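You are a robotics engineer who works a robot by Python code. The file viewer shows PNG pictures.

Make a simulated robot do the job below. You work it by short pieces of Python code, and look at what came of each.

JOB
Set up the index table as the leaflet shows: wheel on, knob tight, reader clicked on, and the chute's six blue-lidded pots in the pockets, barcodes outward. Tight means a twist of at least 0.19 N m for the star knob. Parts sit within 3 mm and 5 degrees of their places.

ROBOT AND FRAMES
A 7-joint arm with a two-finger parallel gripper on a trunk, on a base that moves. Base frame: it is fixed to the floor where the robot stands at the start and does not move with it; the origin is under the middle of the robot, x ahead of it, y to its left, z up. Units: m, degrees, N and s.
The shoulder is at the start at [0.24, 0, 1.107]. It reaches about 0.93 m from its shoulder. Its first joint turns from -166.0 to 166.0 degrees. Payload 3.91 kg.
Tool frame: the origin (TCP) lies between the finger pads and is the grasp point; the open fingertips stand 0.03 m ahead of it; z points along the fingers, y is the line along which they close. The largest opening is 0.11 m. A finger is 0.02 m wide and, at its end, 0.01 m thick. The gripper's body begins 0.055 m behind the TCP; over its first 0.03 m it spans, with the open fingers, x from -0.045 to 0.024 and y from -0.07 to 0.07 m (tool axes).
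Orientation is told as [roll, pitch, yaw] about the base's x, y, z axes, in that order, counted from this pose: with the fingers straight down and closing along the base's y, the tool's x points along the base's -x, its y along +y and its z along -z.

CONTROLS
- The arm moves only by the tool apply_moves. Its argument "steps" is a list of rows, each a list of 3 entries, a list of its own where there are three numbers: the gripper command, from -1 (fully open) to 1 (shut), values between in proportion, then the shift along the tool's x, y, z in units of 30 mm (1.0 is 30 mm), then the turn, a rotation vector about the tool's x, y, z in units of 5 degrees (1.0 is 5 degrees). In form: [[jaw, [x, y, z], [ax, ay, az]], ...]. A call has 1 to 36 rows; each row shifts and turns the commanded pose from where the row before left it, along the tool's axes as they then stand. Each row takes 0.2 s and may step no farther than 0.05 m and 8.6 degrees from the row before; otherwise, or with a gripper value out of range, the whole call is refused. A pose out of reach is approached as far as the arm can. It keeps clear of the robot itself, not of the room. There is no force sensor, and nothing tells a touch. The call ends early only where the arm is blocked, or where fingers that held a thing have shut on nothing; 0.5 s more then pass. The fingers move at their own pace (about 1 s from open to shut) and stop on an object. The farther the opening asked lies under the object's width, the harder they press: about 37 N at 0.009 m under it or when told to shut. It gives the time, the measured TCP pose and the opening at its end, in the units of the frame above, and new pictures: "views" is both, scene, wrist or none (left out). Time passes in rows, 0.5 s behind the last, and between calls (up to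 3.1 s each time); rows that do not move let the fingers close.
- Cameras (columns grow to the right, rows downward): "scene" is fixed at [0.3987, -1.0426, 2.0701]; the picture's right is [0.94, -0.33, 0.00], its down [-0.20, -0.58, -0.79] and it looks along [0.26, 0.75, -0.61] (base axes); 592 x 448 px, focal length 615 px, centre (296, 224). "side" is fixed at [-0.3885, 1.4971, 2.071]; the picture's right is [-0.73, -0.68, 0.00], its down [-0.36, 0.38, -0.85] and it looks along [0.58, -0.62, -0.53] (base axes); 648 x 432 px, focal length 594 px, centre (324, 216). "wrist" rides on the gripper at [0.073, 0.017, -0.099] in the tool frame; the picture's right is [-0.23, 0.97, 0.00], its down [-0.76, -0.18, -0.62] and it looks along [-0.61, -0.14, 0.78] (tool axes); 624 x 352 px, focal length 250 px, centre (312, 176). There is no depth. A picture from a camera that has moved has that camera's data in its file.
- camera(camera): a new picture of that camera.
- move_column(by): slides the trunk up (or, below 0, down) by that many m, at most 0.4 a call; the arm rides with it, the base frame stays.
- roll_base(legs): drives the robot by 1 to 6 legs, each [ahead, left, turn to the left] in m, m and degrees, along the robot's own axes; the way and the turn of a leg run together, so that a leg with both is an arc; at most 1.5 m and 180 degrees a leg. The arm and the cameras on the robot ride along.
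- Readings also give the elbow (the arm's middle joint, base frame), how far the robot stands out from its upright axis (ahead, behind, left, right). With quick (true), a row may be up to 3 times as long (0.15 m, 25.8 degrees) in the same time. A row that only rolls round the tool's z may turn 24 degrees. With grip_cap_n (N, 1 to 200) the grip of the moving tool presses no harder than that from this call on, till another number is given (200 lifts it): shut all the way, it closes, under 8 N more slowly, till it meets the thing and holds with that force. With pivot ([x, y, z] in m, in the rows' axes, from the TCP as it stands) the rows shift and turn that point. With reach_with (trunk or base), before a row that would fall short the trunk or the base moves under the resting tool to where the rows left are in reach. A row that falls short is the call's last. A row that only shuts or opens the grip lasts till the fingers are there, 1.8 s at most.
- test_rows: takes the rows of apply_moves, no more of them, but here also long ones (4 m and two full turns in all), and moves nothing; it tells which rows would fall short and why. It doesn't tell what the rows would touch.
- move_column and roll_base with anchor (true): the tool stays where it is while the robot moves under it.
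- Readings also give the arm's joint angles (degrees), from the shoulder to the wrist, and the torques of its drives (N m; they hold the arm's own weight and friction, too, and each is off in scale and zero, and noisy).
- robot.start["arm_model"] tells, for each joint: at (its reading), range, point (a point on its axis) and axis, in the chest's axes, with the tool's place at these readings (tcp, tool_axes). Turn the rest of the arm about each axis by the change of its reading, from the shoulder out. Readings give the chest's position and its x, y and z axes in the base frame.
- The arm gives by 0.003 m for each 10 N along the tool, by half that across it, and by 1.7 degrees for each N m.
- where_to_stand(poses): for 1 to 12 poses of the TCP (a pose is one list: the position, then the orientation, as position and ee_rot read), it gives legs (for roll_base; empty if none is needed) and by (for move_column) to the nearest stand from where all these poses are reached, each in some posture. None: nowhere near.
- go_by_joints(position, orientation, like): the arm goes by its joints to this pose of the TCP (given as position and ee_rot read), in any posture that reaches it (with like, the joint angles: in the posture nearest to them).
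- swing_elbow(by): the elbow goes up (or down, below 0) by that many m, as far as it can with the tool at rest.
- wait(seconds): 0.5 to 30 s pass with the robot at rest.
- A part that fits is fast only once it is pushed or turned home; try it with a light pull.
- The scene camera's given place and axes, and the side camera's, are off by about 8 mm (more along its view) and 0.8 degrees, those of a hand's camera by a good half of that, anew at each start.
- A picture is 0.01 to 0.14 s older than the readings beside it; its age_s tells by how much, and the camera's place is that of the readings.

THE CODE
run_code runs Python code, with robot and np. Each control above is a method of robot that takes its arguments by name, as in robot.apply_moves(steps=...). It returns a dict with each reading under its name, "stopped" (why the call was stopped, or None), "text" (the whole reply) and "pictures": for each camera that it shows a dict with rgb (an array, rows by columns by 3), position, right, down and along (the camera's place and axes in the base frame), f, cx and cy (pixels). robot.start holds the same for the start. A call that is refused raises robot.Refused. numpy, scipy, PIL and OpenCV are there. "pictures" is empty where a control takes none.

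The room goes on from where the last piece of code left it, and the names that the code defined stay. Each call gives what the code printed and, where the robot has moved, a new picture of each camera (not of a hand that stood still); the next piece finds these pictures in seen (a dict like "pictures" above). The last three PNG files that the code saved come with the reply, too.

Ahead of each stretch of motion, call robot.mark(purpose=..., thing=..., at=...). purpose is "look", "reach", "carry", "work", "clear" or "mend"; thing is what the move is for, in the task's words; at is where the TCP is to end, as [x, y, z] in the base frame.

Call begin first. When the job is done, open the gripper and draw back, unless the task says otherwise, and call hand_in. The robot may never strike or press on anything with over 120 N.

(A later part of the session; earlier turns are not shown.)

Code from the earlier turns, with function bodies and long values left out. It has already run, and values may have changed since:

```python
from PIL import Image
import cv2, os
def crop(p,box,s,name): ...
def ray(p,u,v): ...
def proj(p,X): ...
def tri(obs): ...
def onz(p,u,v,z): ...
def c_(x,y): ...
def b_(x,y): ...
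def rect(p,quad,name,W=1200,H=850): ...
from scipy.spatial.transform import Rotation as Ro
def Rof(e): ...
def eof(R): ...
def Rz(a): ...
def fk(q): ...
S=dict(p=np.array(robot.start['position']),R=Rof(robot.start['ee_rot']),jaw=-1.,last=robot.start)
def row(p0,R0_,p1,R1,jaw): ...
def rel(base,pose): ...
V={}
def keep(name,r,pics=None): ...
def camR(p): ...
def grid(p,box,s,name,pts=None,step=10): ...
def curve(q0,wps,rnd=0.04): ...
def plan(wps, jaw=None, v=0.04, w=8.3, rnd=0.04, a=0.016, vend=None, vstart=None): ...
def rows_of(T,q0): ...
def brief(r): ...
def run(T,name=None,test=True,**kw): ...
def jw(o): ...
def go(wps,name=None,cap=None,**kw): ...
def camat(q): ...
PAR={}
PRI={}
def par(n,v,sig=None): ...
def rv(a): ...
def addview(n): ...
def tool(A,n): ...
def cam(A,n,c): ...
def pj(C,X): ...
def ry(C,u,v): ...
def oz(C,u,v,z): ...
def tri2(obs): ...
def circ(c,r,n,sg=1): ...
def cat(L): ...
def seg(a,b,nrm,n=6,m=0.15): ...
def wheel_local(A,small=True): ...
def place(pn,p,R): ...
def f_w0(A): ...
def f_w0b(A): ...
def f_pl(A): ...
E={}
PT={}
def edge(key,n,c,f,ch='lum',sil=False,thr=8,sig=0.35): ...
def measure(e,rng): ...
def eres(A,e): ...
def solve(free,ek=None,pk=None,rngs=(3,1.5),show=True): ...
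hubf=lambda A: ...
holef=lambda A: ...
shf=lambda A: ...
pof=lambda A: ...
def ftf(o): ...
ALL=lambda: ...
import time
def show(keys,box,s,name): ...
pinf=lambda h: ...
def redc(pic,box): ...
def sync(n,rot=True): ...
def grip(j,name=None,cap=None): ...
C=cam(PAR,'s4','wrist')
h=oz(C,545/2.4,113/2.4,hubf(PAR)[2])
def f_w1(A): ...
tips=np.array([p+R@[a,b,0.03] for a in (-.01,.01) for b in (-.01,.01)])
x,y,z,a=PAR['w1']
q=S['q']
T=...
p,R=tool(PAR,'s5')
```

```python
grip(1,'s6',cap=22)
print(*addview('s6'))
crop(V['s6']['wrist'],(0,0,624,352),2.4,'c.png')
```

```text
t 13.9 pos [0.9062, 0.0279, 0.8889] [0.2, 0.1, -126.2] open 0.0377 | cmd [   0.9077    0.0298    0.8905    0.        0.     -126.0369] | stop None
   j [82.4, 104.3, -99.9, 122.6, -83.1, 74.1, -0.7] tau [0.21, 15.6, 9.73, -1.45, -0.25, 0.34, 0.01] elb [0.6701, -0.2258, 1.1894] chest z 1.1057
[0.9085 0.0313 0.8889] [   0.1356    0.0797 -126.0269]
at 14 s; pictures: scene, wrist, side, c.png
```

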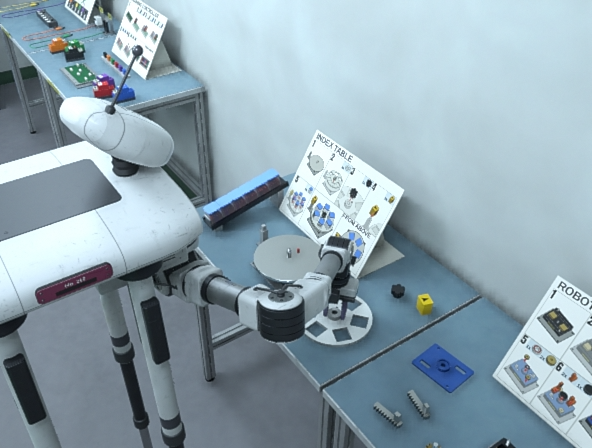

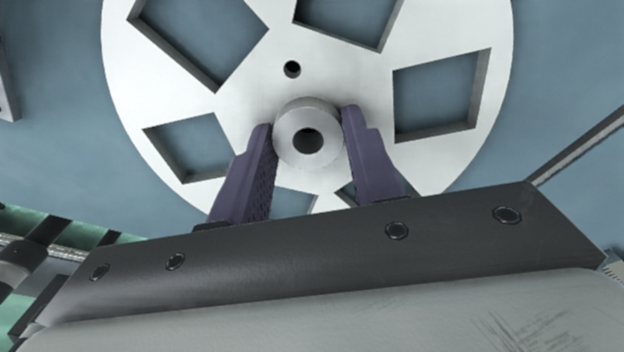

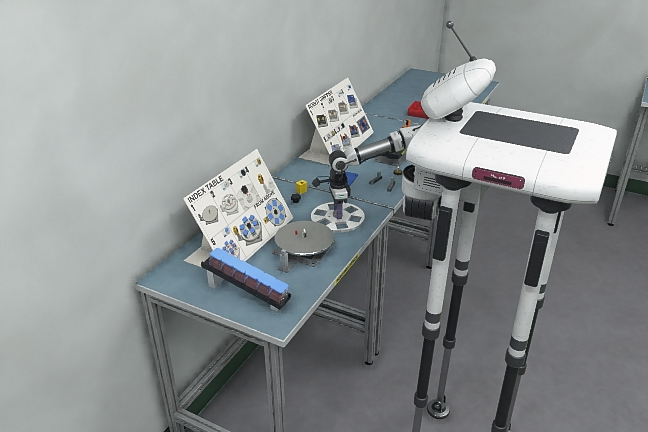

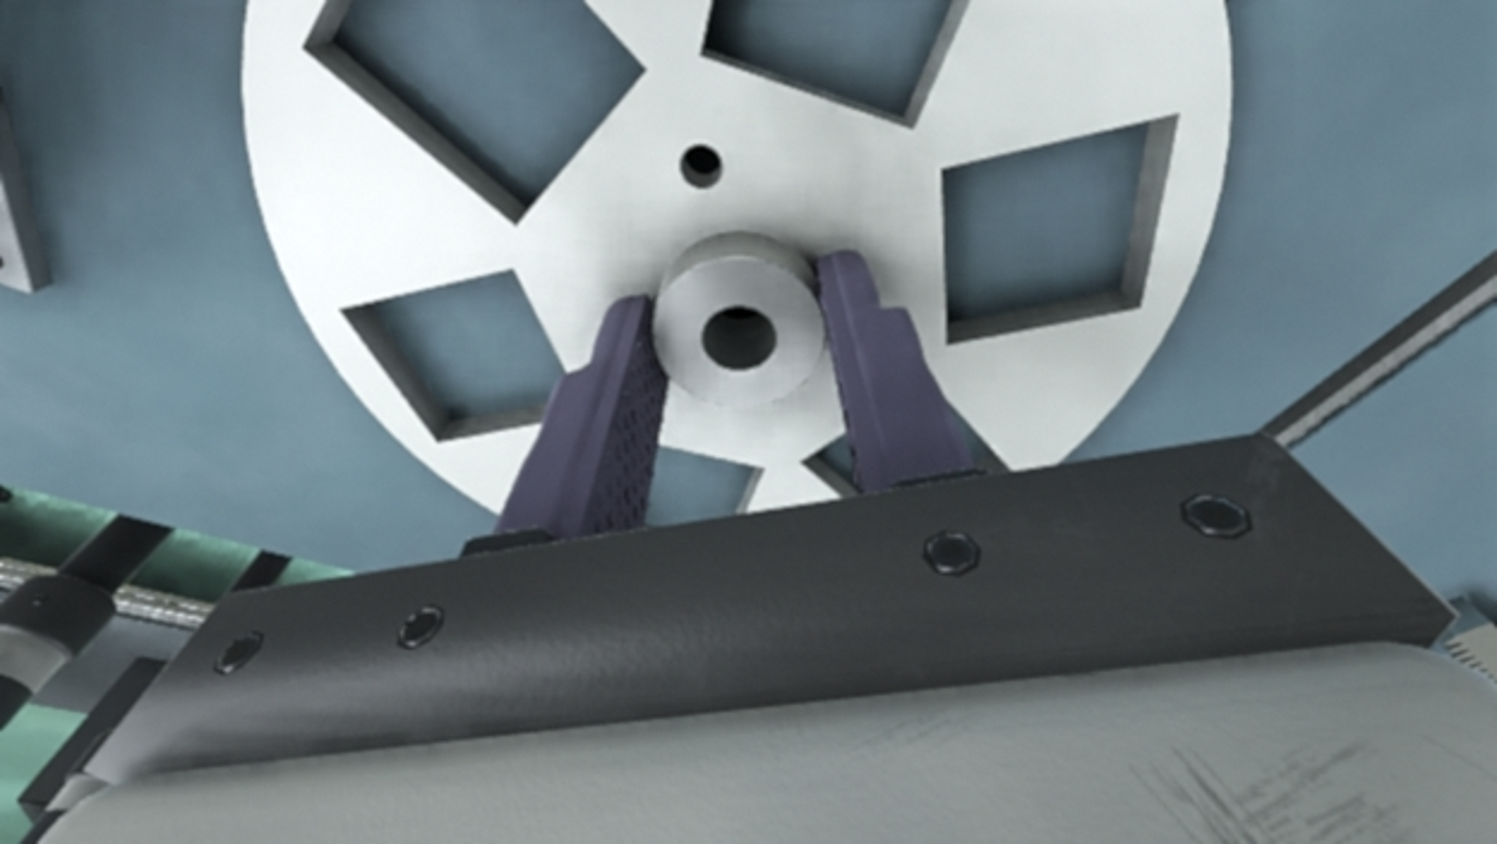

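```python
x,y,z,_=PAR['pl'];q=S['q']
robot.mark(purpose='carry',thing='wheel',at=[x,y,z+0.041])
go([[q[0],q[1],0.995,0,0,q[5]],[x,y,0.995,0,0,-164.9],[x,y,0.978,0,0,-164.9]],'s7',v=0.035,a=0.009,rnd=[0.04,0.02])
print(*addview('s7'))
crop(V['s7']['wrist'],(0,0,624,352),2.4,'c.png')
```

```text
t 17.2 pos [0.856, 0.2635, 0.9781] [0.2, -0.1, -164.9] open 0.0377 | cmd [   0.8572    0.2632    0.978     0.        0.     -164.9   ] | stop None
   j [51.3, 106.1, -86.3, 123.2, -74.6, 84.4, 71.6] tau [0.82, 16.21, 11.1, -2.97, -0.18, 0.4, -0.07] elb [0.8026, -0.0968, 1.2075] chest z 1.1073
[0.8584 0.2641 0.9773] [   0.2095    0.0407 -164.8561]
at 17 s; pictures: scene, wrist, side, c.png
```

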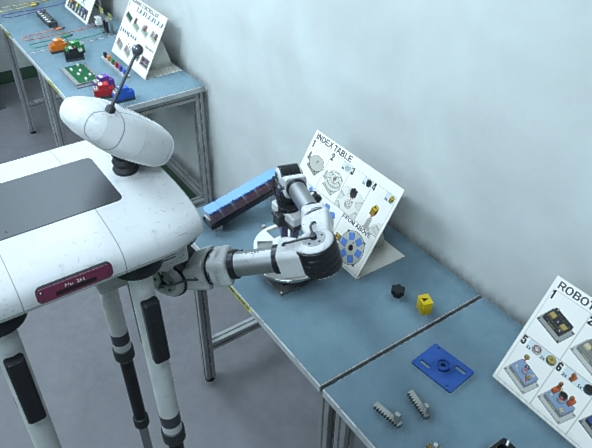

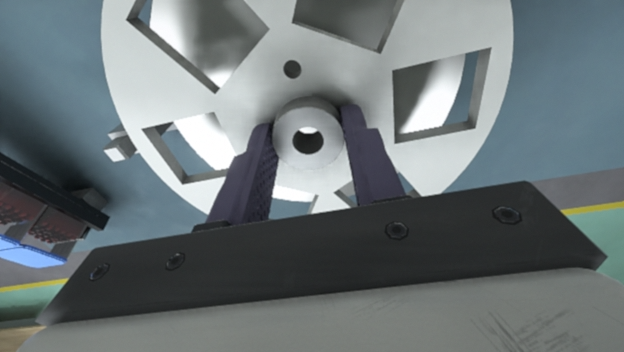

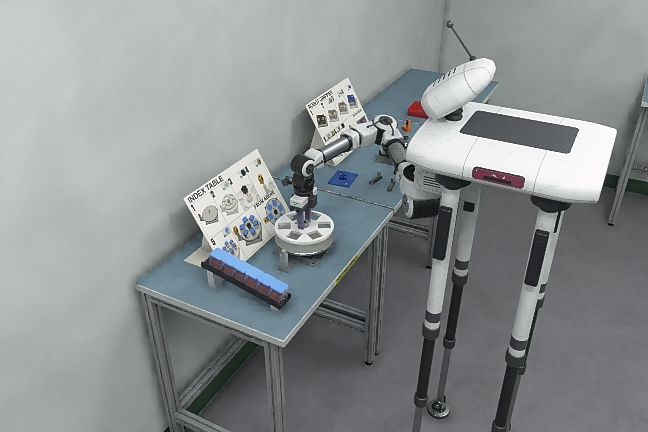

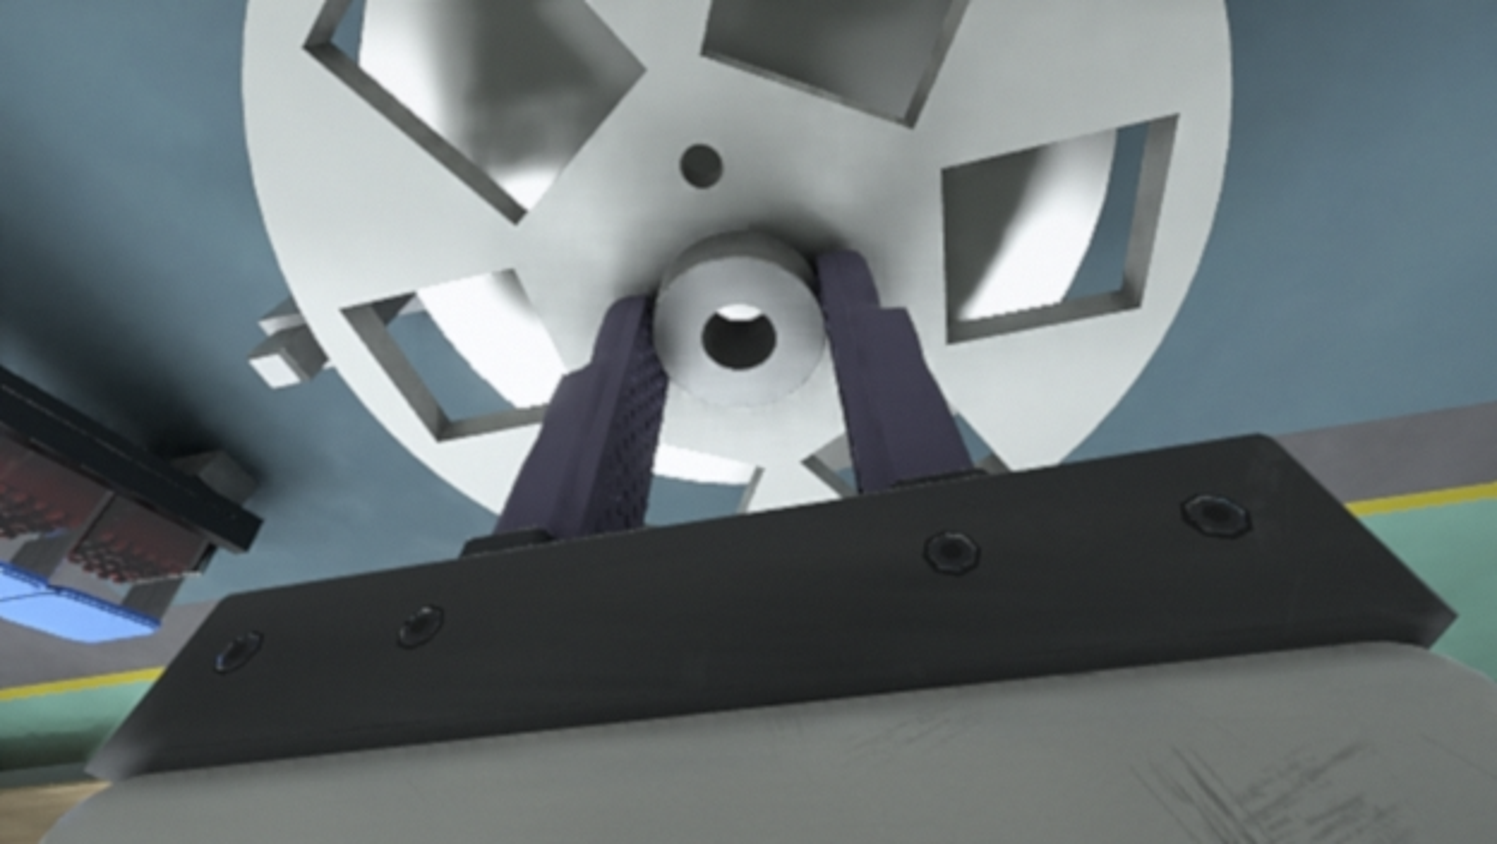

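```python
del PAR['w2'];edge('ws5','s5','wrist',f_w1)
par('wt',[0,0,0.0323,0,0,0],np.array([.003]*3+[2]*3))
FL=np.diag([1.,-1,-1])
def wheel_in(n):
    def f(A):
        p,R=tool(A,n);return p+R@A['wt'][:3],R@FL@rv(A['wt'][3:])
    return f
for n in ('s6','s7'): edge('w'+n,n,'wrist',(lambda n:lambda A:place(wheel_local(A),*wheel_in(n)(A)))(n))
edge('pls7','s7','wrist',f_pl,'red',False,15)
def inb(m,bs): 
    m=m*2.4;return np.any([(m[:,0]>b[0])&(m[:,1]>b[1])&(m[:,0]<b[2])&(m[:,1]<b[3]) for b in bs],0)
E['pls7']['sel']=lambda X,m:inb(m,[(345,5,375,55),(420,298,520,402),(660,465,745,495),(1060,138,1125,295)])
PT['p7']=('s7','wrist',pof,np.array([274.5,370.5])/2.4,.4)
PRI['wk']=(np.zeros(2),np.array([.001,.001]))
t=time.time();solve(ALL(),rngs=(3,1.5));print(time.time()-t)
pw,Rw=wheel_in('s7')(PAR);print('wheel',pw,Ro.from_matrix(Rw).as_euler('xyz',degrees=True),'offset',pw-PAR['pl'][:3])
d=PAR['post']-PAR['pl'][:3];print(d,np.linalg.norm(d[:2]),np.degrees(np.arctan2(d[1],d[0])))
show(['ws7','pls7'],(80,0,540,220),3.3,'b.png')
```

```text
wc [-0.0057  0.0004  0.0038 -0.4332  0.0669 -0.1891] +- [0.0003 0.0003 0.0008 0.0532 0.0726 0.0855]
wk [-0.0004 -0.0004] +- [0.0008 0.0006]
scene [-0.0007 -0.0009 -0.0102  0.3981  0.5111 -0.2515] +- [0.0033 0.0032 0.0076 0.0997 0.1111 0.1048]
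scenek [-0.0023  0.0063] +- [0.0042 0.0206]
side [-0.0019 -0.0017  0.0001 -0.0122  0.1878  0.2693] +- [0.0044 0.0034 0.0095 0.0837 0.1119 0.0991]
sidek [0.0002 0.0006] +- [0.004  0.0299]
wristb [0.3783] +- [0.0228]
sceneb [0.242] +- [0.0262]
sideb [0.0999] +- [0.0187]
vs0 [-0.0002  0.      0.0002  0.0061 -0.0181  0.0399] +- [0.0005 0.0005 0.0005 0.0643 0.072  0.0669]
vs1 [ 0.     -0.0003 -0.0002  0.0304 -0.0097 -0.049 ] +- [0.0004 0.0004 0.0003 0.0597 0.0698 0.0561]
vs2 [-0.0001  0.0003 -0.0005  0.0383  0.0303 -0.0142] +- [0.0004 0.0004 0.0003 0.0517 0.0681 0.0561]
vs3 [-0.      0.0001  0.0005  0.0098  0.0138  0.02  ] +- [0.0004 0.0004 0.0003 0.0629 0.0622 0.0604]
wg [0.1038 0.0473 0.0926 0.0217 0.014  0.0083 0.0329 0.0044] +- [0.0002 0.0001 0.0001 0.     0.0001 0.     0.0001 0.    ]
w0 [ 0.8966 -0.0241  0.8586 54.8893] +- [0.0004 0.0004 0.0009 0.102 ]
pl [0.8572 0.2636 0.8983 0.1049] +- [0.0004 0.0004 0.0009 0.0002]
sh [0.9292] +- [0.0016]
post [0.8208 0.4003 0.9249] +- [0.0007 0.0008 0.0011]
ft [0.0097 0.0299] +- [0.0003 0.0007]
pin [15.4419  0.0161] +- [0.7591 0.0012]
vs4 [-0.     -0.0002 -0.0004  0.0628  0.0791 -0.086 ] +- [0.0004 0.0004 0.0003 0.0582 0.0568 0.0701]
w1 [ 0.9078  0.0297  0.8582 53.9266] +- [0.0004 0.0004 0.0009 0.1201]
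vs5 [ 0.0004  0.0004  0.0005 -0.0117 -0.0278  0.0894] +- [0.0004 0.0004 0.0003 0.0587 0.0584 0.0701]
vs6 [-0. -0.  0.  0.  0. -0.] +- [0.0006 0.0006 0.0006 0.1    0.1    0.1   ]
vs7 [-0.0001 -0.0004  0.     -0.0139  0.0015  0.009 ] +- [0.0005 0.0004 0.0003 0.0935 0.0944 0.0987]
wt [ 0.0001 -0.0002  0.032   0.1555  0.0321  0.1235] +- [0.0002 0.0002 0.0008 0.0518 0.0666 0.1039]
{'ws0': (143, 0.12), 'ws1': (300, 0.12), 'ws2': (247, 0.12), 'ws3': (199, 0.12), 'pls0': (21, 0.27), 'pls1': (58, 0.15), 'pls2': (34, 0.13), 'wscene': (264, 0.09), 'plscene': (57, 0.19), 'wside': (263, 0.15), 'plside': (49, 0.25), 'ws4': (149, 0.12), 'ws4d': (244, 0.14), 'ws5': (155, 0.12), 'ws6': (161, 0.11), 'ws7': (143, 0.12), 'pls7': (25, 0.19)}
{'h0': 0.23, 'h1': 0.23, 'h2': 0.5, 'h3': 0.68, 'o0': 0.26, 'o1': 0.27, 'o3': 0.54, 'hsc': 0.52, 'hsd': 0.23, 't1': 0.81, 't2': 0.6, 'tsc': 0.27, 'tsd': 0.13, 'p0': 0.35, 'p1': 0.41, 'psc': 0.67, 'psd': 0.36, 'f1': 0.71, 'pin2': 0.08, 'pinsc': 0.08, 'pinsd': 0.14, 'p7': 0.09}
8.604419946670532
wheel [0.8571 0.2635 0.9457] [-0.0621  0.0672 15.2544] offset [-0.0001 -0.0001  0.0474]
[-0.0363  0.1367  0.0266] 0.1414657721584004 104.88511896973515
at 17 s; pictures: b.png
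```

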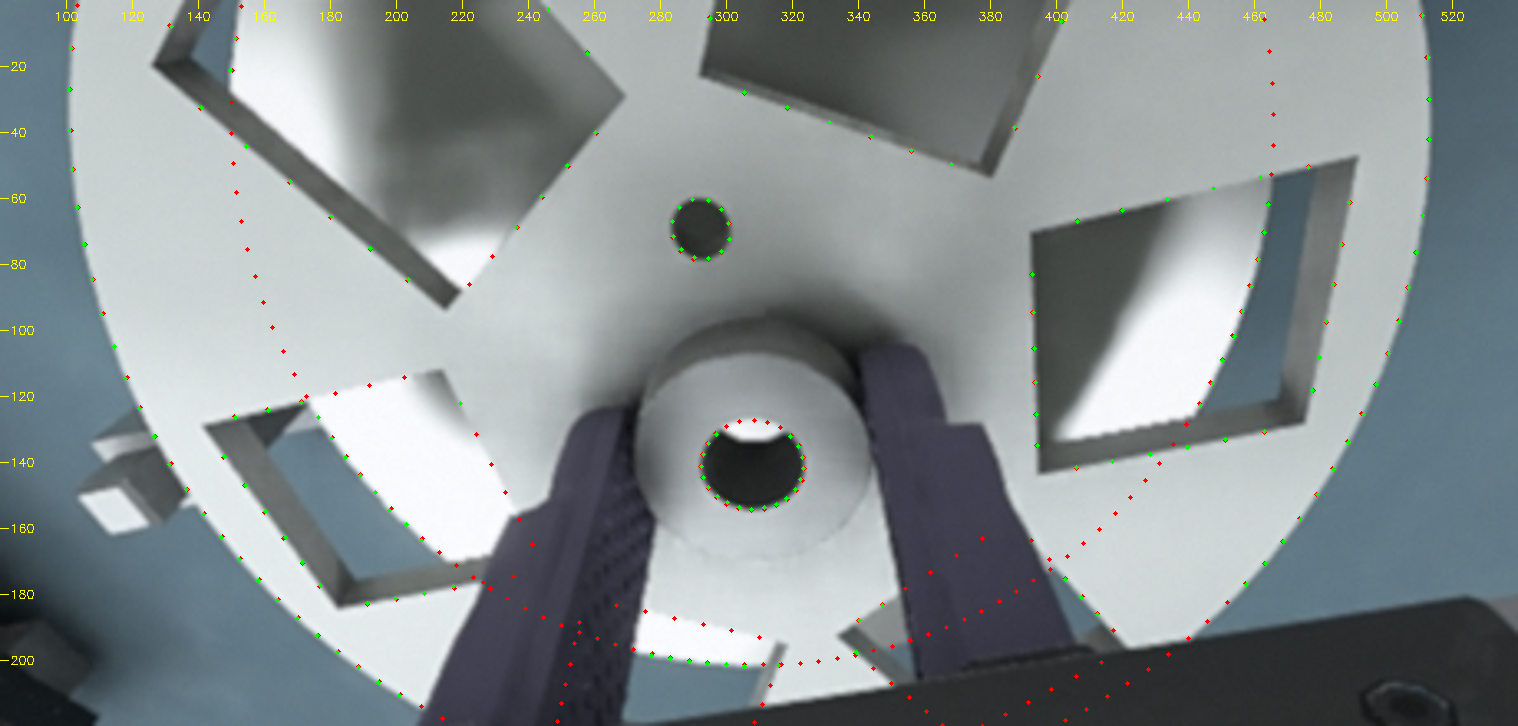

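```python
C=cam(PAR,'s7','wrist');X=oz(C,80+1305/3.3,423/3.3,pw[2]);print([(t,(pj(C,X-[0,0,t])-[80,0])*3.3) for t in (.007,.008,.009,.01)])
sync('s7',rot=False)
q=S['q'].copy();q[:2]-=(pw-PAR['pl'][:3])[:2];q[2]-=0.0474-0.0085;q[5]-=0.2
go([q],'s8',v=0.005,a=0.003)
print(*addview('s8'))
crop(V['s8']['wrist'],(0,0,624,352),2.4,'c.png')
```

```text
[(0.007, array([1284.9841,  404.188 ])), (0.008, array([1282.2446,  401.6134])), (0.009, array([1279.5338,  399.0656])), (0.01, array([1276.851 ,  396.5443]))]
sync [-0.1389  0.1824 -0.2764] [ 0.2177 -0.0348  0.031 ]
t 19.4 pos [0.857, 0.2629, 0.9408] [0.2, -0.1, -164.8] open 0.0377 | cmd [   0.8571    0.2635    0.9388    0.        0.     -165.1   ] | stop None
   j [50.5, 103.8, -91.2, 124.1, -79.2, 81.5, 72.5] tau [-0.38, 14.22, 8.33, -2.2, -0.33, 0.25, -0.03] elb [0.8064, -0.0911, 1.1932] chest z 1.1075
[0.8592 0.2638 0.9408] [   0.2042   -0.0314 -164.8422]
at 19 s; pictures: scene, wrist, side, c.png
```

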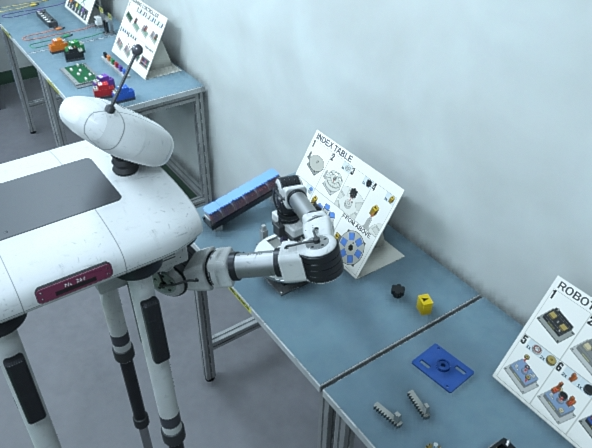

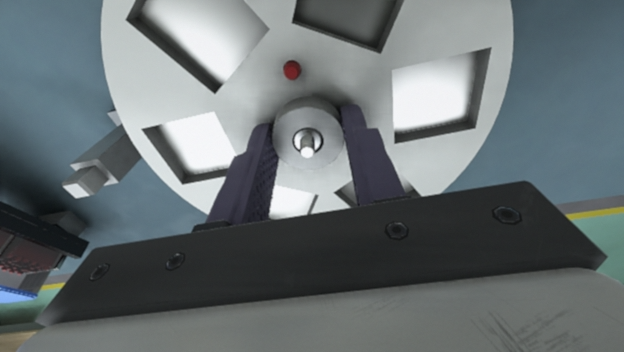

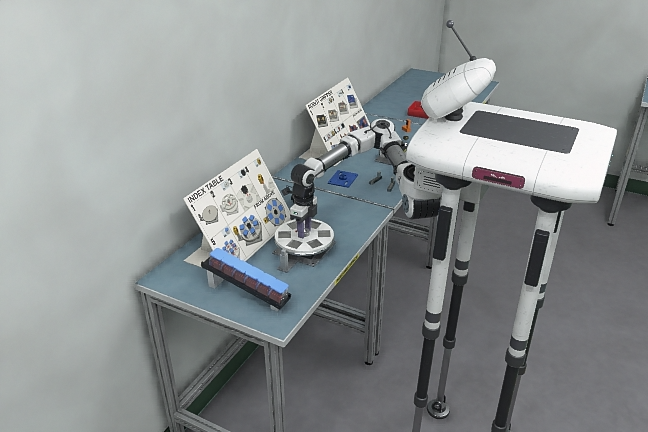

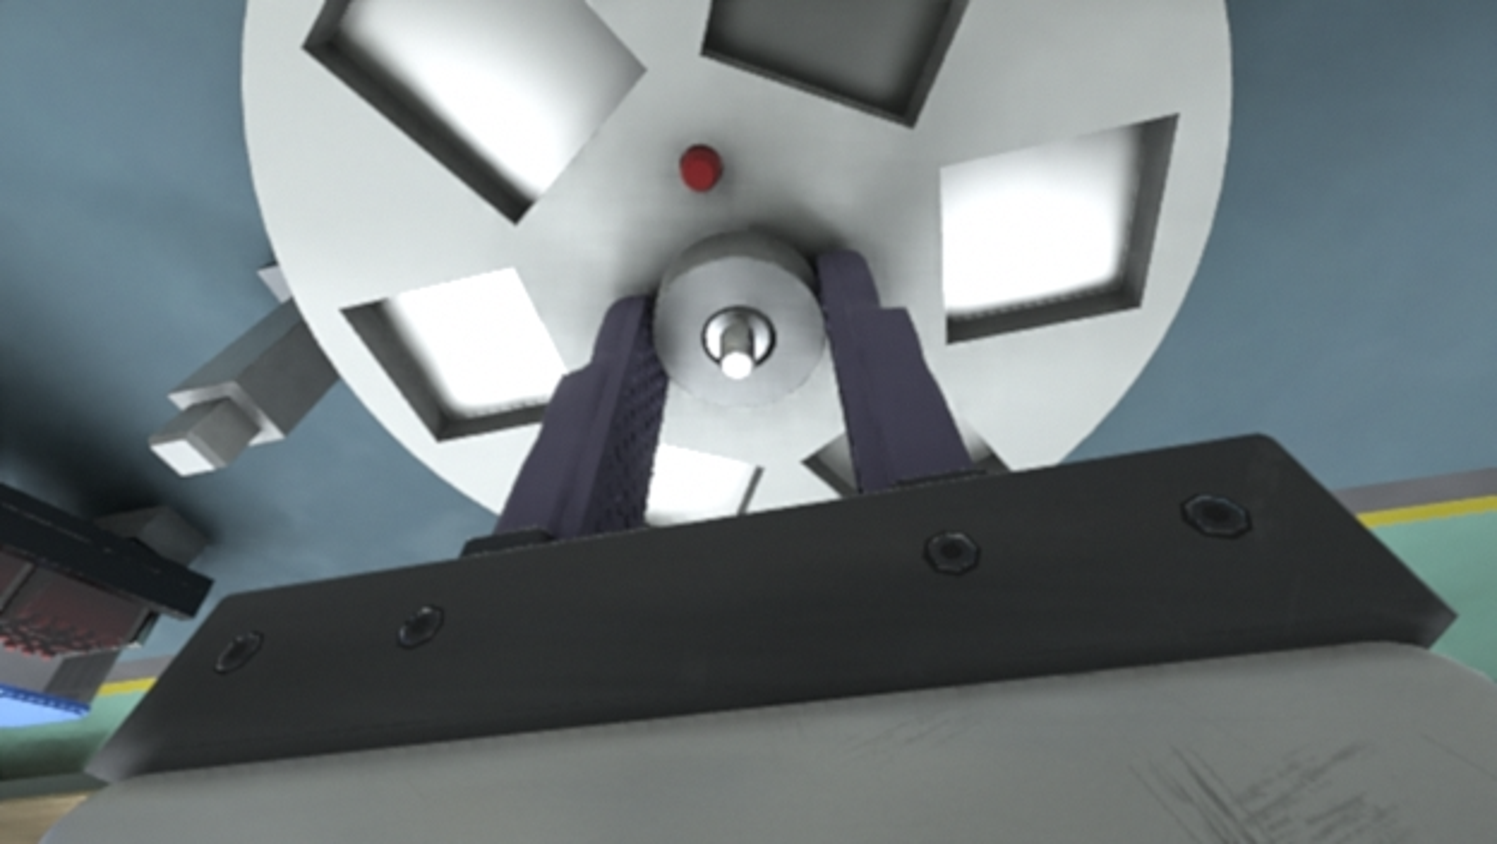

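```python
print('knob',tri2([('s0','scene',290+756/7,230+416/7),('s0','side',265+279/9,170+238/9),('s1','wrist',150+653/5,932/5)]))
print('reader',tri2([('s0','scene',290+948/7,230+486/7),('s0','side',265+330/9,170+114/9),('s1','wrist',150+482/5,1023/5)]))
print('leaf',tri2([('s0','scene',200+817/4,160+120/4),('s0','side',170+434/5,140+42/5)]),tri2([('s0','scene',200+627/4,160+474/4),('s0','side',170+618/5,140+385/5)]))
def ortho(n,c,ctr,half,z,px=400,ang=0):
    # top view: picture up = direction ang, picture left = ang+90
    g=np.linspace(half,-half,px);U,W=np.meshgrid(g,g,indexing='ij');X=np.stack([U,W,0*U],-1)@Rz(ang).T+[ctr[0],ctr[1],z]
    uv=(pj(cam(PAR,n,c),X)-.5).astype(np.float32);return cv2.remap(V[n][c]['rgb'],uv[...,0],uv[...,1],cv2.INTER_CUBIC)
K=tri2([('s0','scene',290+756/7,230+416/7),('s0','side',265+279/9,170+238/9),('s1','wrist',150+653/5,932/5)])[0]
RD=tri2([('s0','scene',290+948/7,230+486/7),('s0','side',265+330/9,170+114/9),('s1','wrist',150+482/5,1023/5)])[0]
gam=lambda im,g=.6:(255*(im/255.)**g).astype(np.uint8)
Image.fromarray(np.vstack([np.hstack([gam(ortho(n,c,X,0.04,X[2])) for n,c in (('s0','scene'),('s0','side'),('s1','wrist'))]) for X in (K,RD)])).save('a.png')
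grid(V['s8']['wrist'],(50,95,170,210),9,'b.png')
```

```text
knob (array([1.1123, 0.0541, 0.8742]), array([0.0006, 0.0004, 0.0001]))
reader (array([ 1.1549, -0.0223,  0.8906]), array([0.0003, 0.0005, 0.0001]))
leaf (array([1.1729, 0.1901, 1.115 ]), array([0.0006, 0.0006])) (array([1.0284, 0.1511, 0.8567]), array([0.0004, 0.0004]))
at 19 s; pictures: a.png, b.png
```

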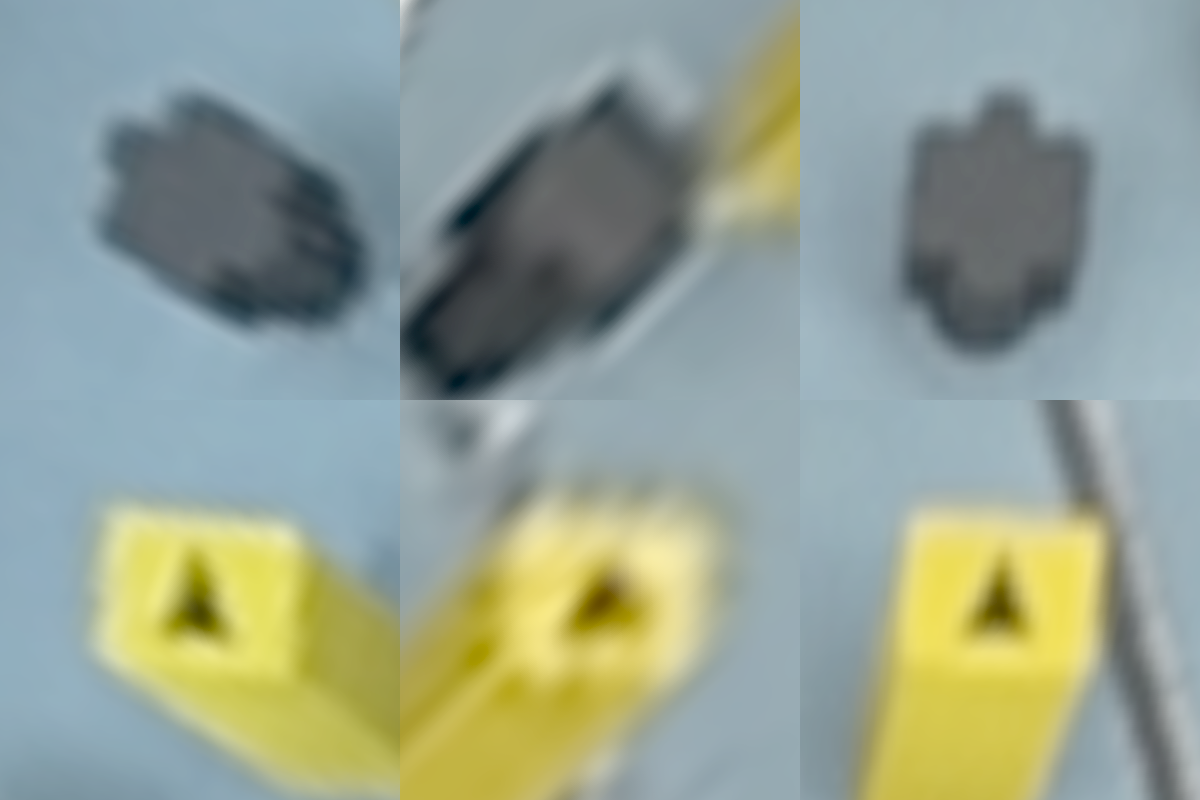

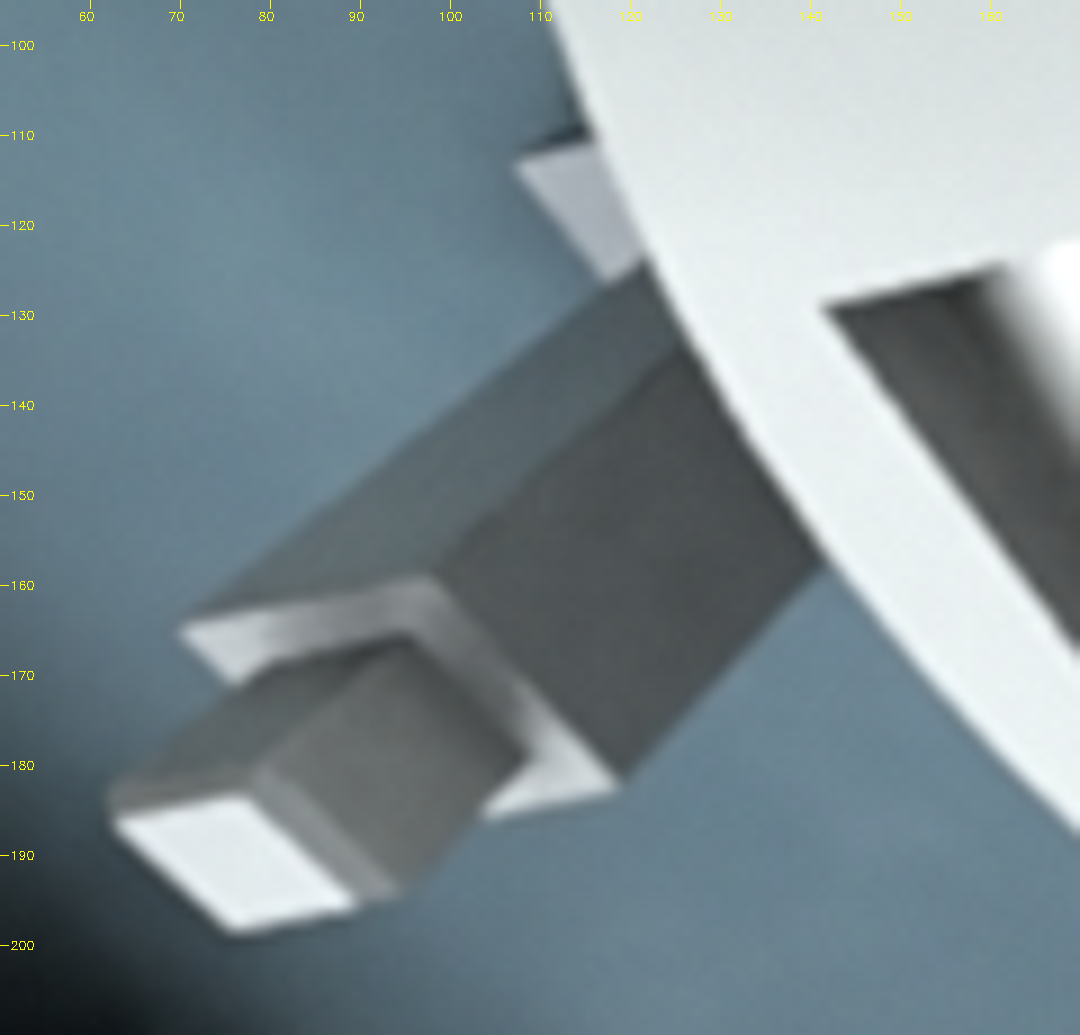

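```python
def boxpts(x,y,z,st=0.01):
    g=[np.linspace(a,b,max(2,int((b-a)/st)+1)) for a,b in (x,y,z)];return np.stack(np.meshgrid(*g),-1).reshape(-1,3)
def handpts(o):
    return np.vstack([boxpts((-.01,.01),(o/2,o/2+.015),(-.055,.03)),boxpts((-.01,.01),(-o/2-.015,-o/2),(-.055,.03)),boxpts((-.05,.03),(-.075,.075),(-.12,-.055),.02),boxpts((.05,.105),(-.02,.055),(-.135,-.08),.02),boxpts((-.05,.05),(-.05,.05),(-.26,-.12),.03)])
LB=np.array([1.0284,0.1511,0.852]);LT=np.array([1.1729,0.1901,1.115]);LV=Rz(15)@[0,1,0];LU=(LT-LB)/np.linalg.norm(LT-LB)
def leafclear(T):
    out=[]
    for q in T:
        X=handpts(max(0.04,(1-q[6])*.055))@Rof(q[3:6]).T+q[:3]-LB
        a=np.clip(X@LV,0,0.43);b=np.clip(X@LU,0,0.305);out.append(np.linalg.norm(X-a[:,None]*LV-b[:,None]*LU,axis=1).min())
    return round(min(out),3)
q=S['q'].copy()
robot.mark(purpose='clear',thing='wheel',at=[q[0],q[1],0.99])
grip(jw(0.06))
T=plan([[q[0],q[1],1.0,0,0,q[5]],[0.96,0.07,1.0,0,0,-70],[K[0],K[1],0.975,0,0,-3],[K[0],K[1],0.925,0,0,-3]],rnd=[0.03,0.15,0.03],v=0.04,a=0.012)
print(len(T),leafclear(T));assert leafclear(T)>0.025
robot.mark(purpose='reach',thing='star knob',at=[K[0],K[1],0.89])
run(T,'k0');print(*addview('k0'))
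crop(V['k0']['wrist'],(0,0,624,352),2.4,'c.png')
```

```text
t 20.4 pos [0.8567, 0.263, 0.9405] [0.1, 0.1, -165.2] open 0.0596 | cmd [   0.8571    0.2635    0.9388    0.        0.     -165.1   ] | stop None
   j [50.6, 103.8, -91.2, 124.2, -79.2, 81.3, 72.8] tau [0.89, 14.33, 9.03, -1.78, -0.35, 0.37, -0.05] elb [0.8075, -0.0946, 1.1923] chest z 1.1073
25 0.04
t 25.8 pos [1.1104, 0.0519, 0.9254] [0.1, -0.2, -3.2] open 0.0596 | cmd [ 1.1123  0.0541  0.925   0.      0.     -3.    ] | stop None
   j [56.1, 89.9, -86.3, 76.5, -91.1, 93.4, -141.4] tau [0.52, 21.73, 10.62, 0.11, -0.24, 0.32, 0.04] elb [0.7958, -0.1268, 1.1111] chest z 1.1061
[1.1104 0.0542 0.9245] [ 0.0143 -0.2159 -3.1455]
at 26 s; pictures: scene, wrist, side, c.png
```

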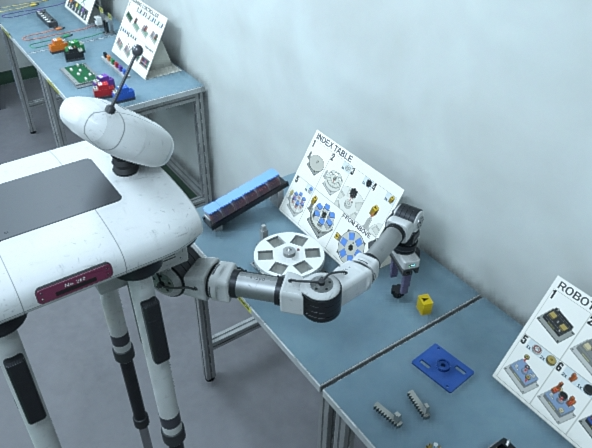

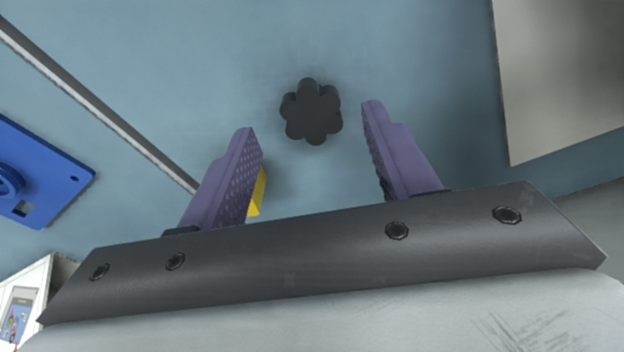

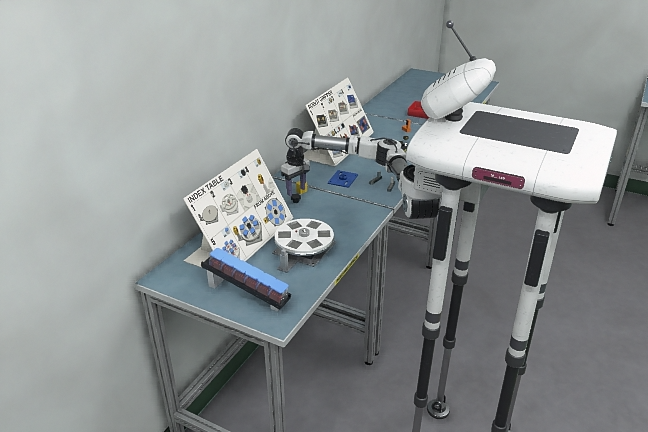

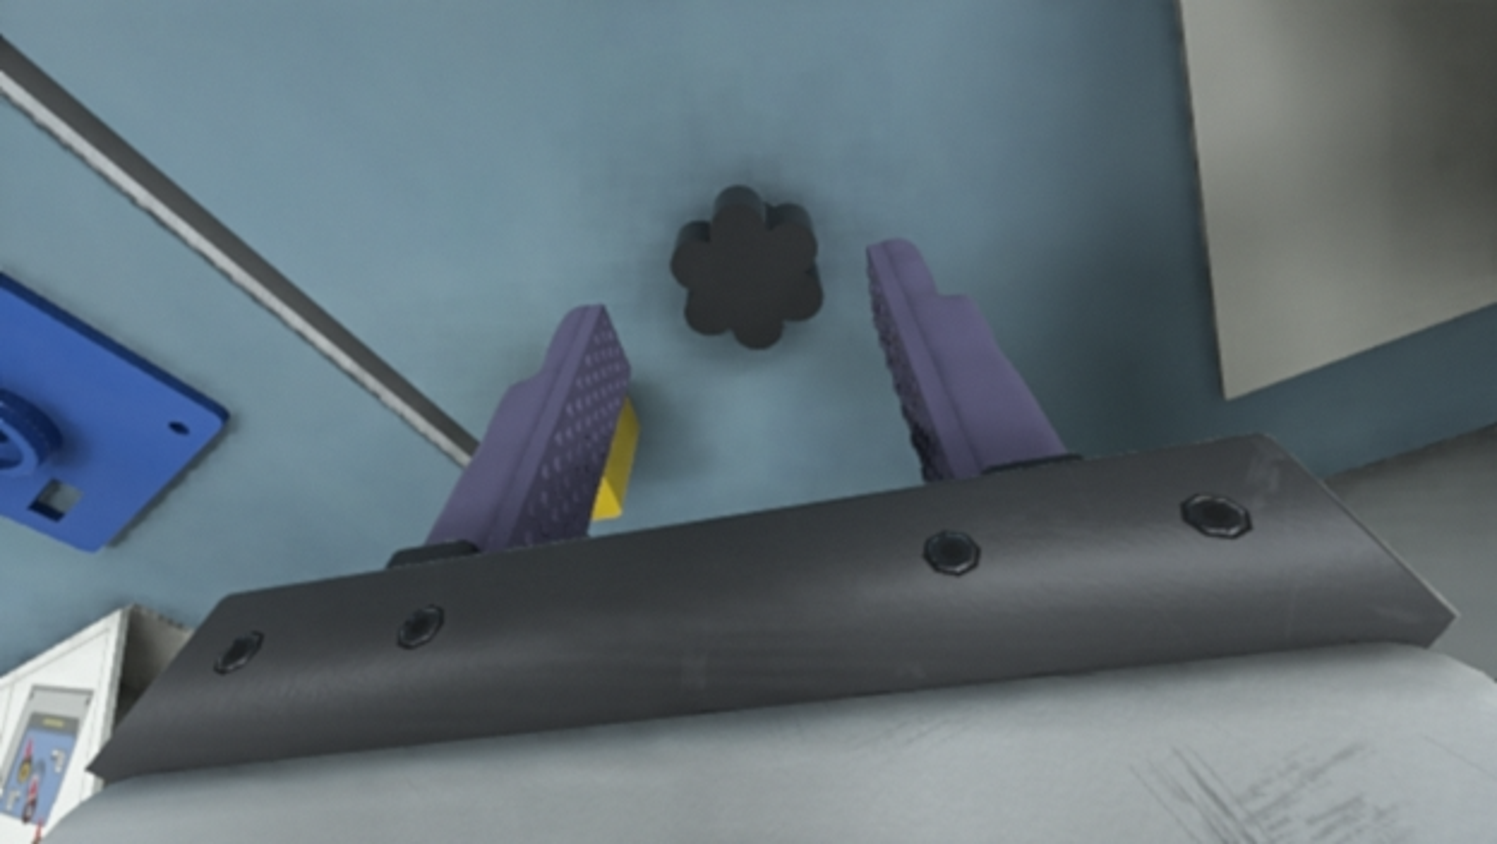

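```python
par('kg',[0.016,0.0065,0.011],0.004)
par('k',[K[0],K[1],K[2],-4],np.array([.003,.003,.0015,10]))
def knob_local(A,top):
    rc,rl,t=A['kg'];b=np.radians(np.linspace(-65,65,12));a=np.radians(60*np.arange(6))[:,None]
    u=np.stack([np.cos(a+b),np.sin(a+b),0*(a+b)],-1);c=np.stack([rc*np.cos(a),rc*np.sin(a),0*a-(0 if top else t)],-1)
    return (c+rl*u).reshape(-1,3),-u.reshape(-1,3)
def knob_edges(n,c,posef,thr=8):
    ks=[]
    for top in (1,0):
        k=f'k{top}{n}{c}';f=(lambda top:lambda A:place(knob_local(A,top),*posef(A)))(top);edge(k,n,c,f,thr=thr)
        def sel(X,m,f=f,top=top):
            vv=cam(PAR,n,c)['o']-X;d=(vv*f(PAR)[1]).sum(1);return d>0 if top else d<0
        E[k]['sel']=sel;ks.append(k)
    return ks
kpose=lambda A:(A['k'][:3],Rz(A['k'][3]))
ks=knob_edges('k0','wrist',kpose)
solve(['k','kg'],ek=ks,pk=[],rngs=(5,3,1.5))
ks2=knob_edges('s1','wrist',kpose)[:1]+knob_edges('s0','scene',kpose)[:1]+knob_edges('s0','side',kpose)[:1]
for k in ('k0s1wrist','k0s0scene','k0s0side'): del E[k]
solve(['k','kg','vk0'],ek=ks+ks2,pk=[],rngs=(1.5,1.5))
show(ks,(265,65,360,160),10,'a.png')
p,R=tool(PAR,'k0');print(R.T@(PAR['k'][:3]-p))
```

```text
k [ 1.1135  0.0542  0.8743 -5.4728] +- [0.0007 0.0002 0.0015 0.2041]
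kg [0.014  0.0071 0.0142] +- [0.0002 0.0002 0.0005]
{'k1k0wrist': (42, 0.09), 'k0k0wrist': (29, 0.1)}
{}
k [ 1.1128  0.0544  0.8758 -5.4467] +- [0.0003 0.0002 0.0003 0.2229]
kg [0.0139 0.0071 0.014 ] +- [0.0002 0.0001 0.0005]
vk0 [-0.0001  0.0001  0.0002 -0.0002  0.0058  0.0026] +- [0.0003 0.0002 0.0005 0.0973 0.0983 0.0994]
{'k1k0wrist': (42, 0.08), 'k0k0wrist': (29, 0.09), 'k1s1wrist': (37, 0.1), 'k1s0scene': (36, 0.11), 'k1s0side': (36, 0.14)}
{}
[-0.0022  0.0014  0.0493]
at 26 s; pictures: a.png
```

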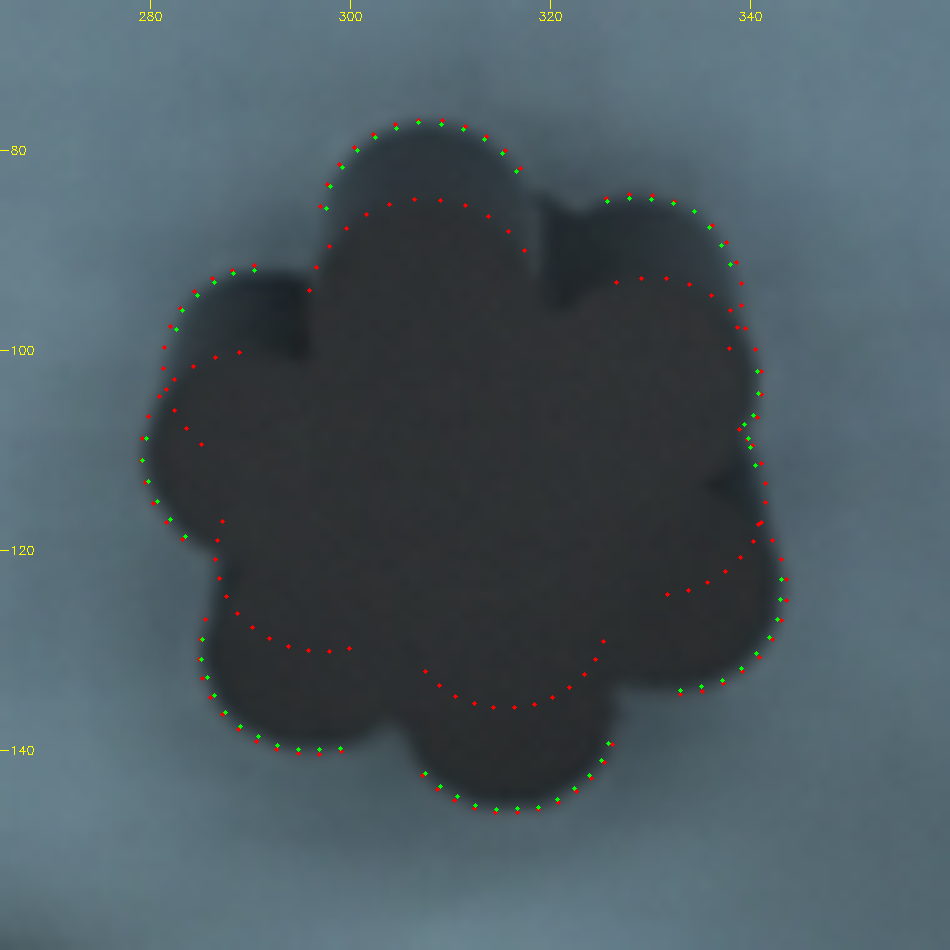

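```python
sync('k0');x,y,z,a=PAR['k']
robot.mark(purpose='reach',thing='star knob',at=[x,y,z+0.014])
go([[x,y,z+0.014,0,0,a]],'k1',v=0.015,a=0.007);addview('k1')
def knob_in(n,key='kt'):
    def f(A):
        p,R=tool(A,n);return p+R@A[key][:3],R@FL@rv(A[key][3:])
    return f
par('kt',[0,0,0.014,0,0,0],np.array([.003,.003,.0005,.3,.3,5]))
ks=knob_edges('k1','wrist',knob_in('k1'));solve(['kt'],ek=ks,pk=[],rngs=(4,2))
if np.abs(PAR['kt'][:2]).max()<0.002 and E[ks[0]]['ok'].sum()>25:
    grip(1,'k2',cap=22);addview('k2')
    for k in ks: del E[k]
    ks=knob_edges('k2','wrist',knob_in('k2'));solve(['kt'],ek=ks,pk=[],rngs=(4,2))
    show(ks,(245,85,375,200),8,'a.png')
```

```text
sync [-1.9407 -0.9403  0.1036] [ 0.0566 -0.2022 -0.1702]
t 27.3 pos [1.1131, 0.0539, 0.8893] [0.0, -0.1, -5.3] open 0.0596 | cmd [ 1.1128  0.0544  0.8898  0.      0.     -5.4467] | stop None
   j [55.6, 87.4, -88.5, 75.8, -92.9, 90.8, -139.4] tau [0.29, 21.72, 10.01, 0.44, -0.29, 0.27, 0.03] elb [0.7994, -0.1264, 1.0912] chest z 1.1061
kt [-0.0001 -0.0005  0.0142 -0.1125  0.023   0.1398] +- [0.0001 0.0001 0.0001 0.2575 0.2703 0.2106]
{'k1k1wrist': (39, 0.06), 'k0k1wrist': (27, 0.08)}
{}
t 28.7 pos [1.1134, 0.053, 0.8897] [0.0, -0.1, -5.3] open 0.0398 | cmd [ 1.1128  0.0544  0.8898  0.      0.     -5.4467] | stop None
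   j [55.5, 87.4, -88.5, 75.6, -92.9, 90.7, -139.5] tau [-0.23, 21.98, 10.14, 0.01, -0.12, 0.35, -0.01] elb [0.7981, -0.1237, 1.0944] chest z 1.1061
kt [-0.0002 -0.      0.014  -0.0282  0.0012  0.0399] +- [0.0001 0.0001 0.0002 0.2866 0.2823 0.2475]
{'k1k2wrist': (25, 0.07), 'k0k2wrist': (23, 0.09)}
{}
at 29 s; pictures: scene, wrist, side, a.png
```

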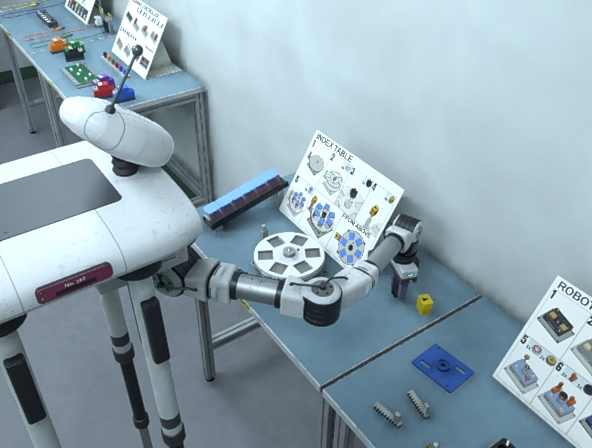

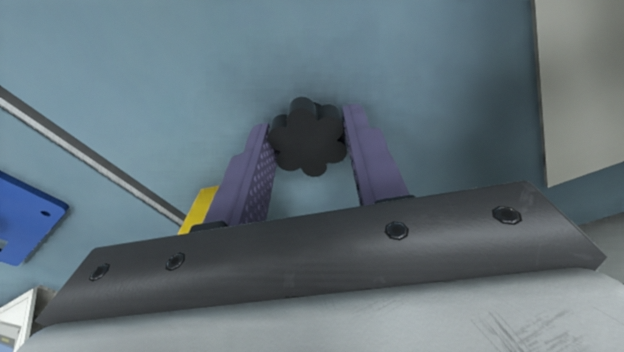

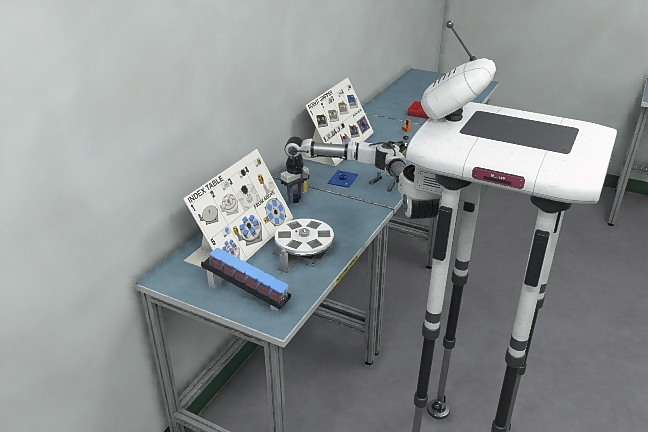

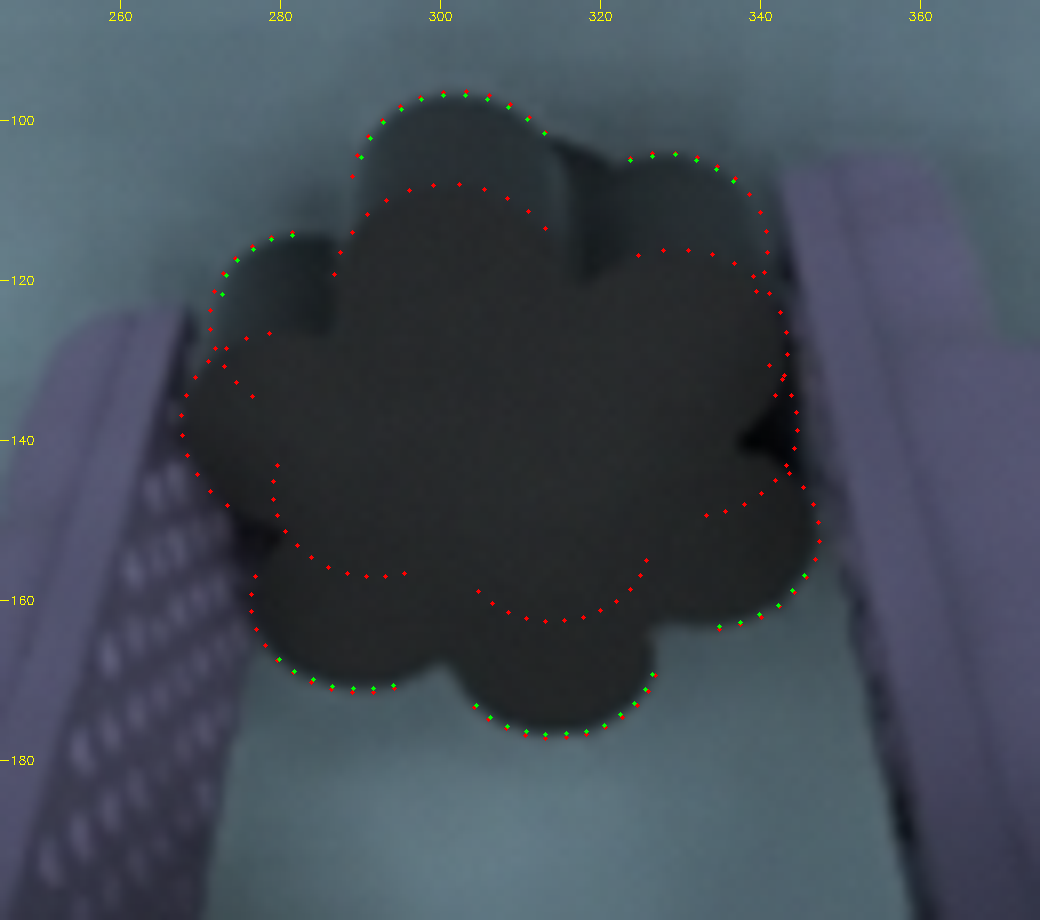

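```python
par('wf',[0.8572,0.2636,0.9085,15.2]);f_wf=lambda A:place(wheel_local(A,False),A['wf'][:3],Rz(A['wf'][3]))
edge('ws8','s8','wrist',f_wf);edge('wk0d','k0','side',f_wf)
PT['p8']=('s8','wrist',pof,np.array([50+236/9,95+866/9]),.4)
solve(['wf','vs8'],ek=['ws8','wk0d'],pk=['p8'])
C=cam(PAR,'s8','wrist')
for z in (0.93,0.932,0.934,0.936): print(z,pj(C,np.r_[PAR['wf'][:2],z])*2.4)
x,y=PAR['pl'][:2];q=S['q'].copy()
T=plan([[q[0],q[1],0.96,0,0,q[5]],[0.95,0.08,0.995,0,0,28],[x,y,0.995,0,0,66],[x,y,0.980,0,0,66]],rnd=[0.03,0.15,0.02],v=0.038,a=0.011)
print(len(T),leafclear(T));assert leafclear(T)>0.025
robot.mark(purpose='carry',thing='star knob',at=[x,y,0.97])
run(T,'k3');print(*addview('k3'))
crop(V['k3']['wrist'],(0,0,624,352),2.4,'c.png')
```

```text
wf [ 0.8581  0.2634  0.9079 15.2349] +- [0.0002 0.0002 0.0001 0.0737]
vs8 [-0.0001  0.     -0.0008  0.0093 -0.0429 -0.0469] +- [0.0002 0.0002 0.0001 0.0415 0.0541 0.0688]
{'ws8': (99, 0.1), 'wk0d': (259, 0.17)}
{'p8': 0.18}
0.93 [739.2824 360.0583]
0.932 [739.1859 365.3963]
0.934 [739.087  370.8707]
0.936 [738.9855 376.487 ]
15 0.035
t 32.1 pos [0.8572, 0.2627, 0.9794] [0.1, 0.3, 66.0] open 0.0395 | cmd [ 0.8572  0.2636  0.98    0.      0.     66.    ] | stop None
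   j [49.9, 95.6, -80.5, 122.6, -79.9, 95.1, -157.3] tau [0.78, 14.98, 10.2, -1.37, -0.24, 0.33, 0.03] elb [0.8185, -0.0934, 1.1497] chest z 1.1081
[0.8585 0.262  0.9799] [ 0.0653  0.2775 66.0218]
at 32 s; pictures: scene, wrist, side, c.png
```

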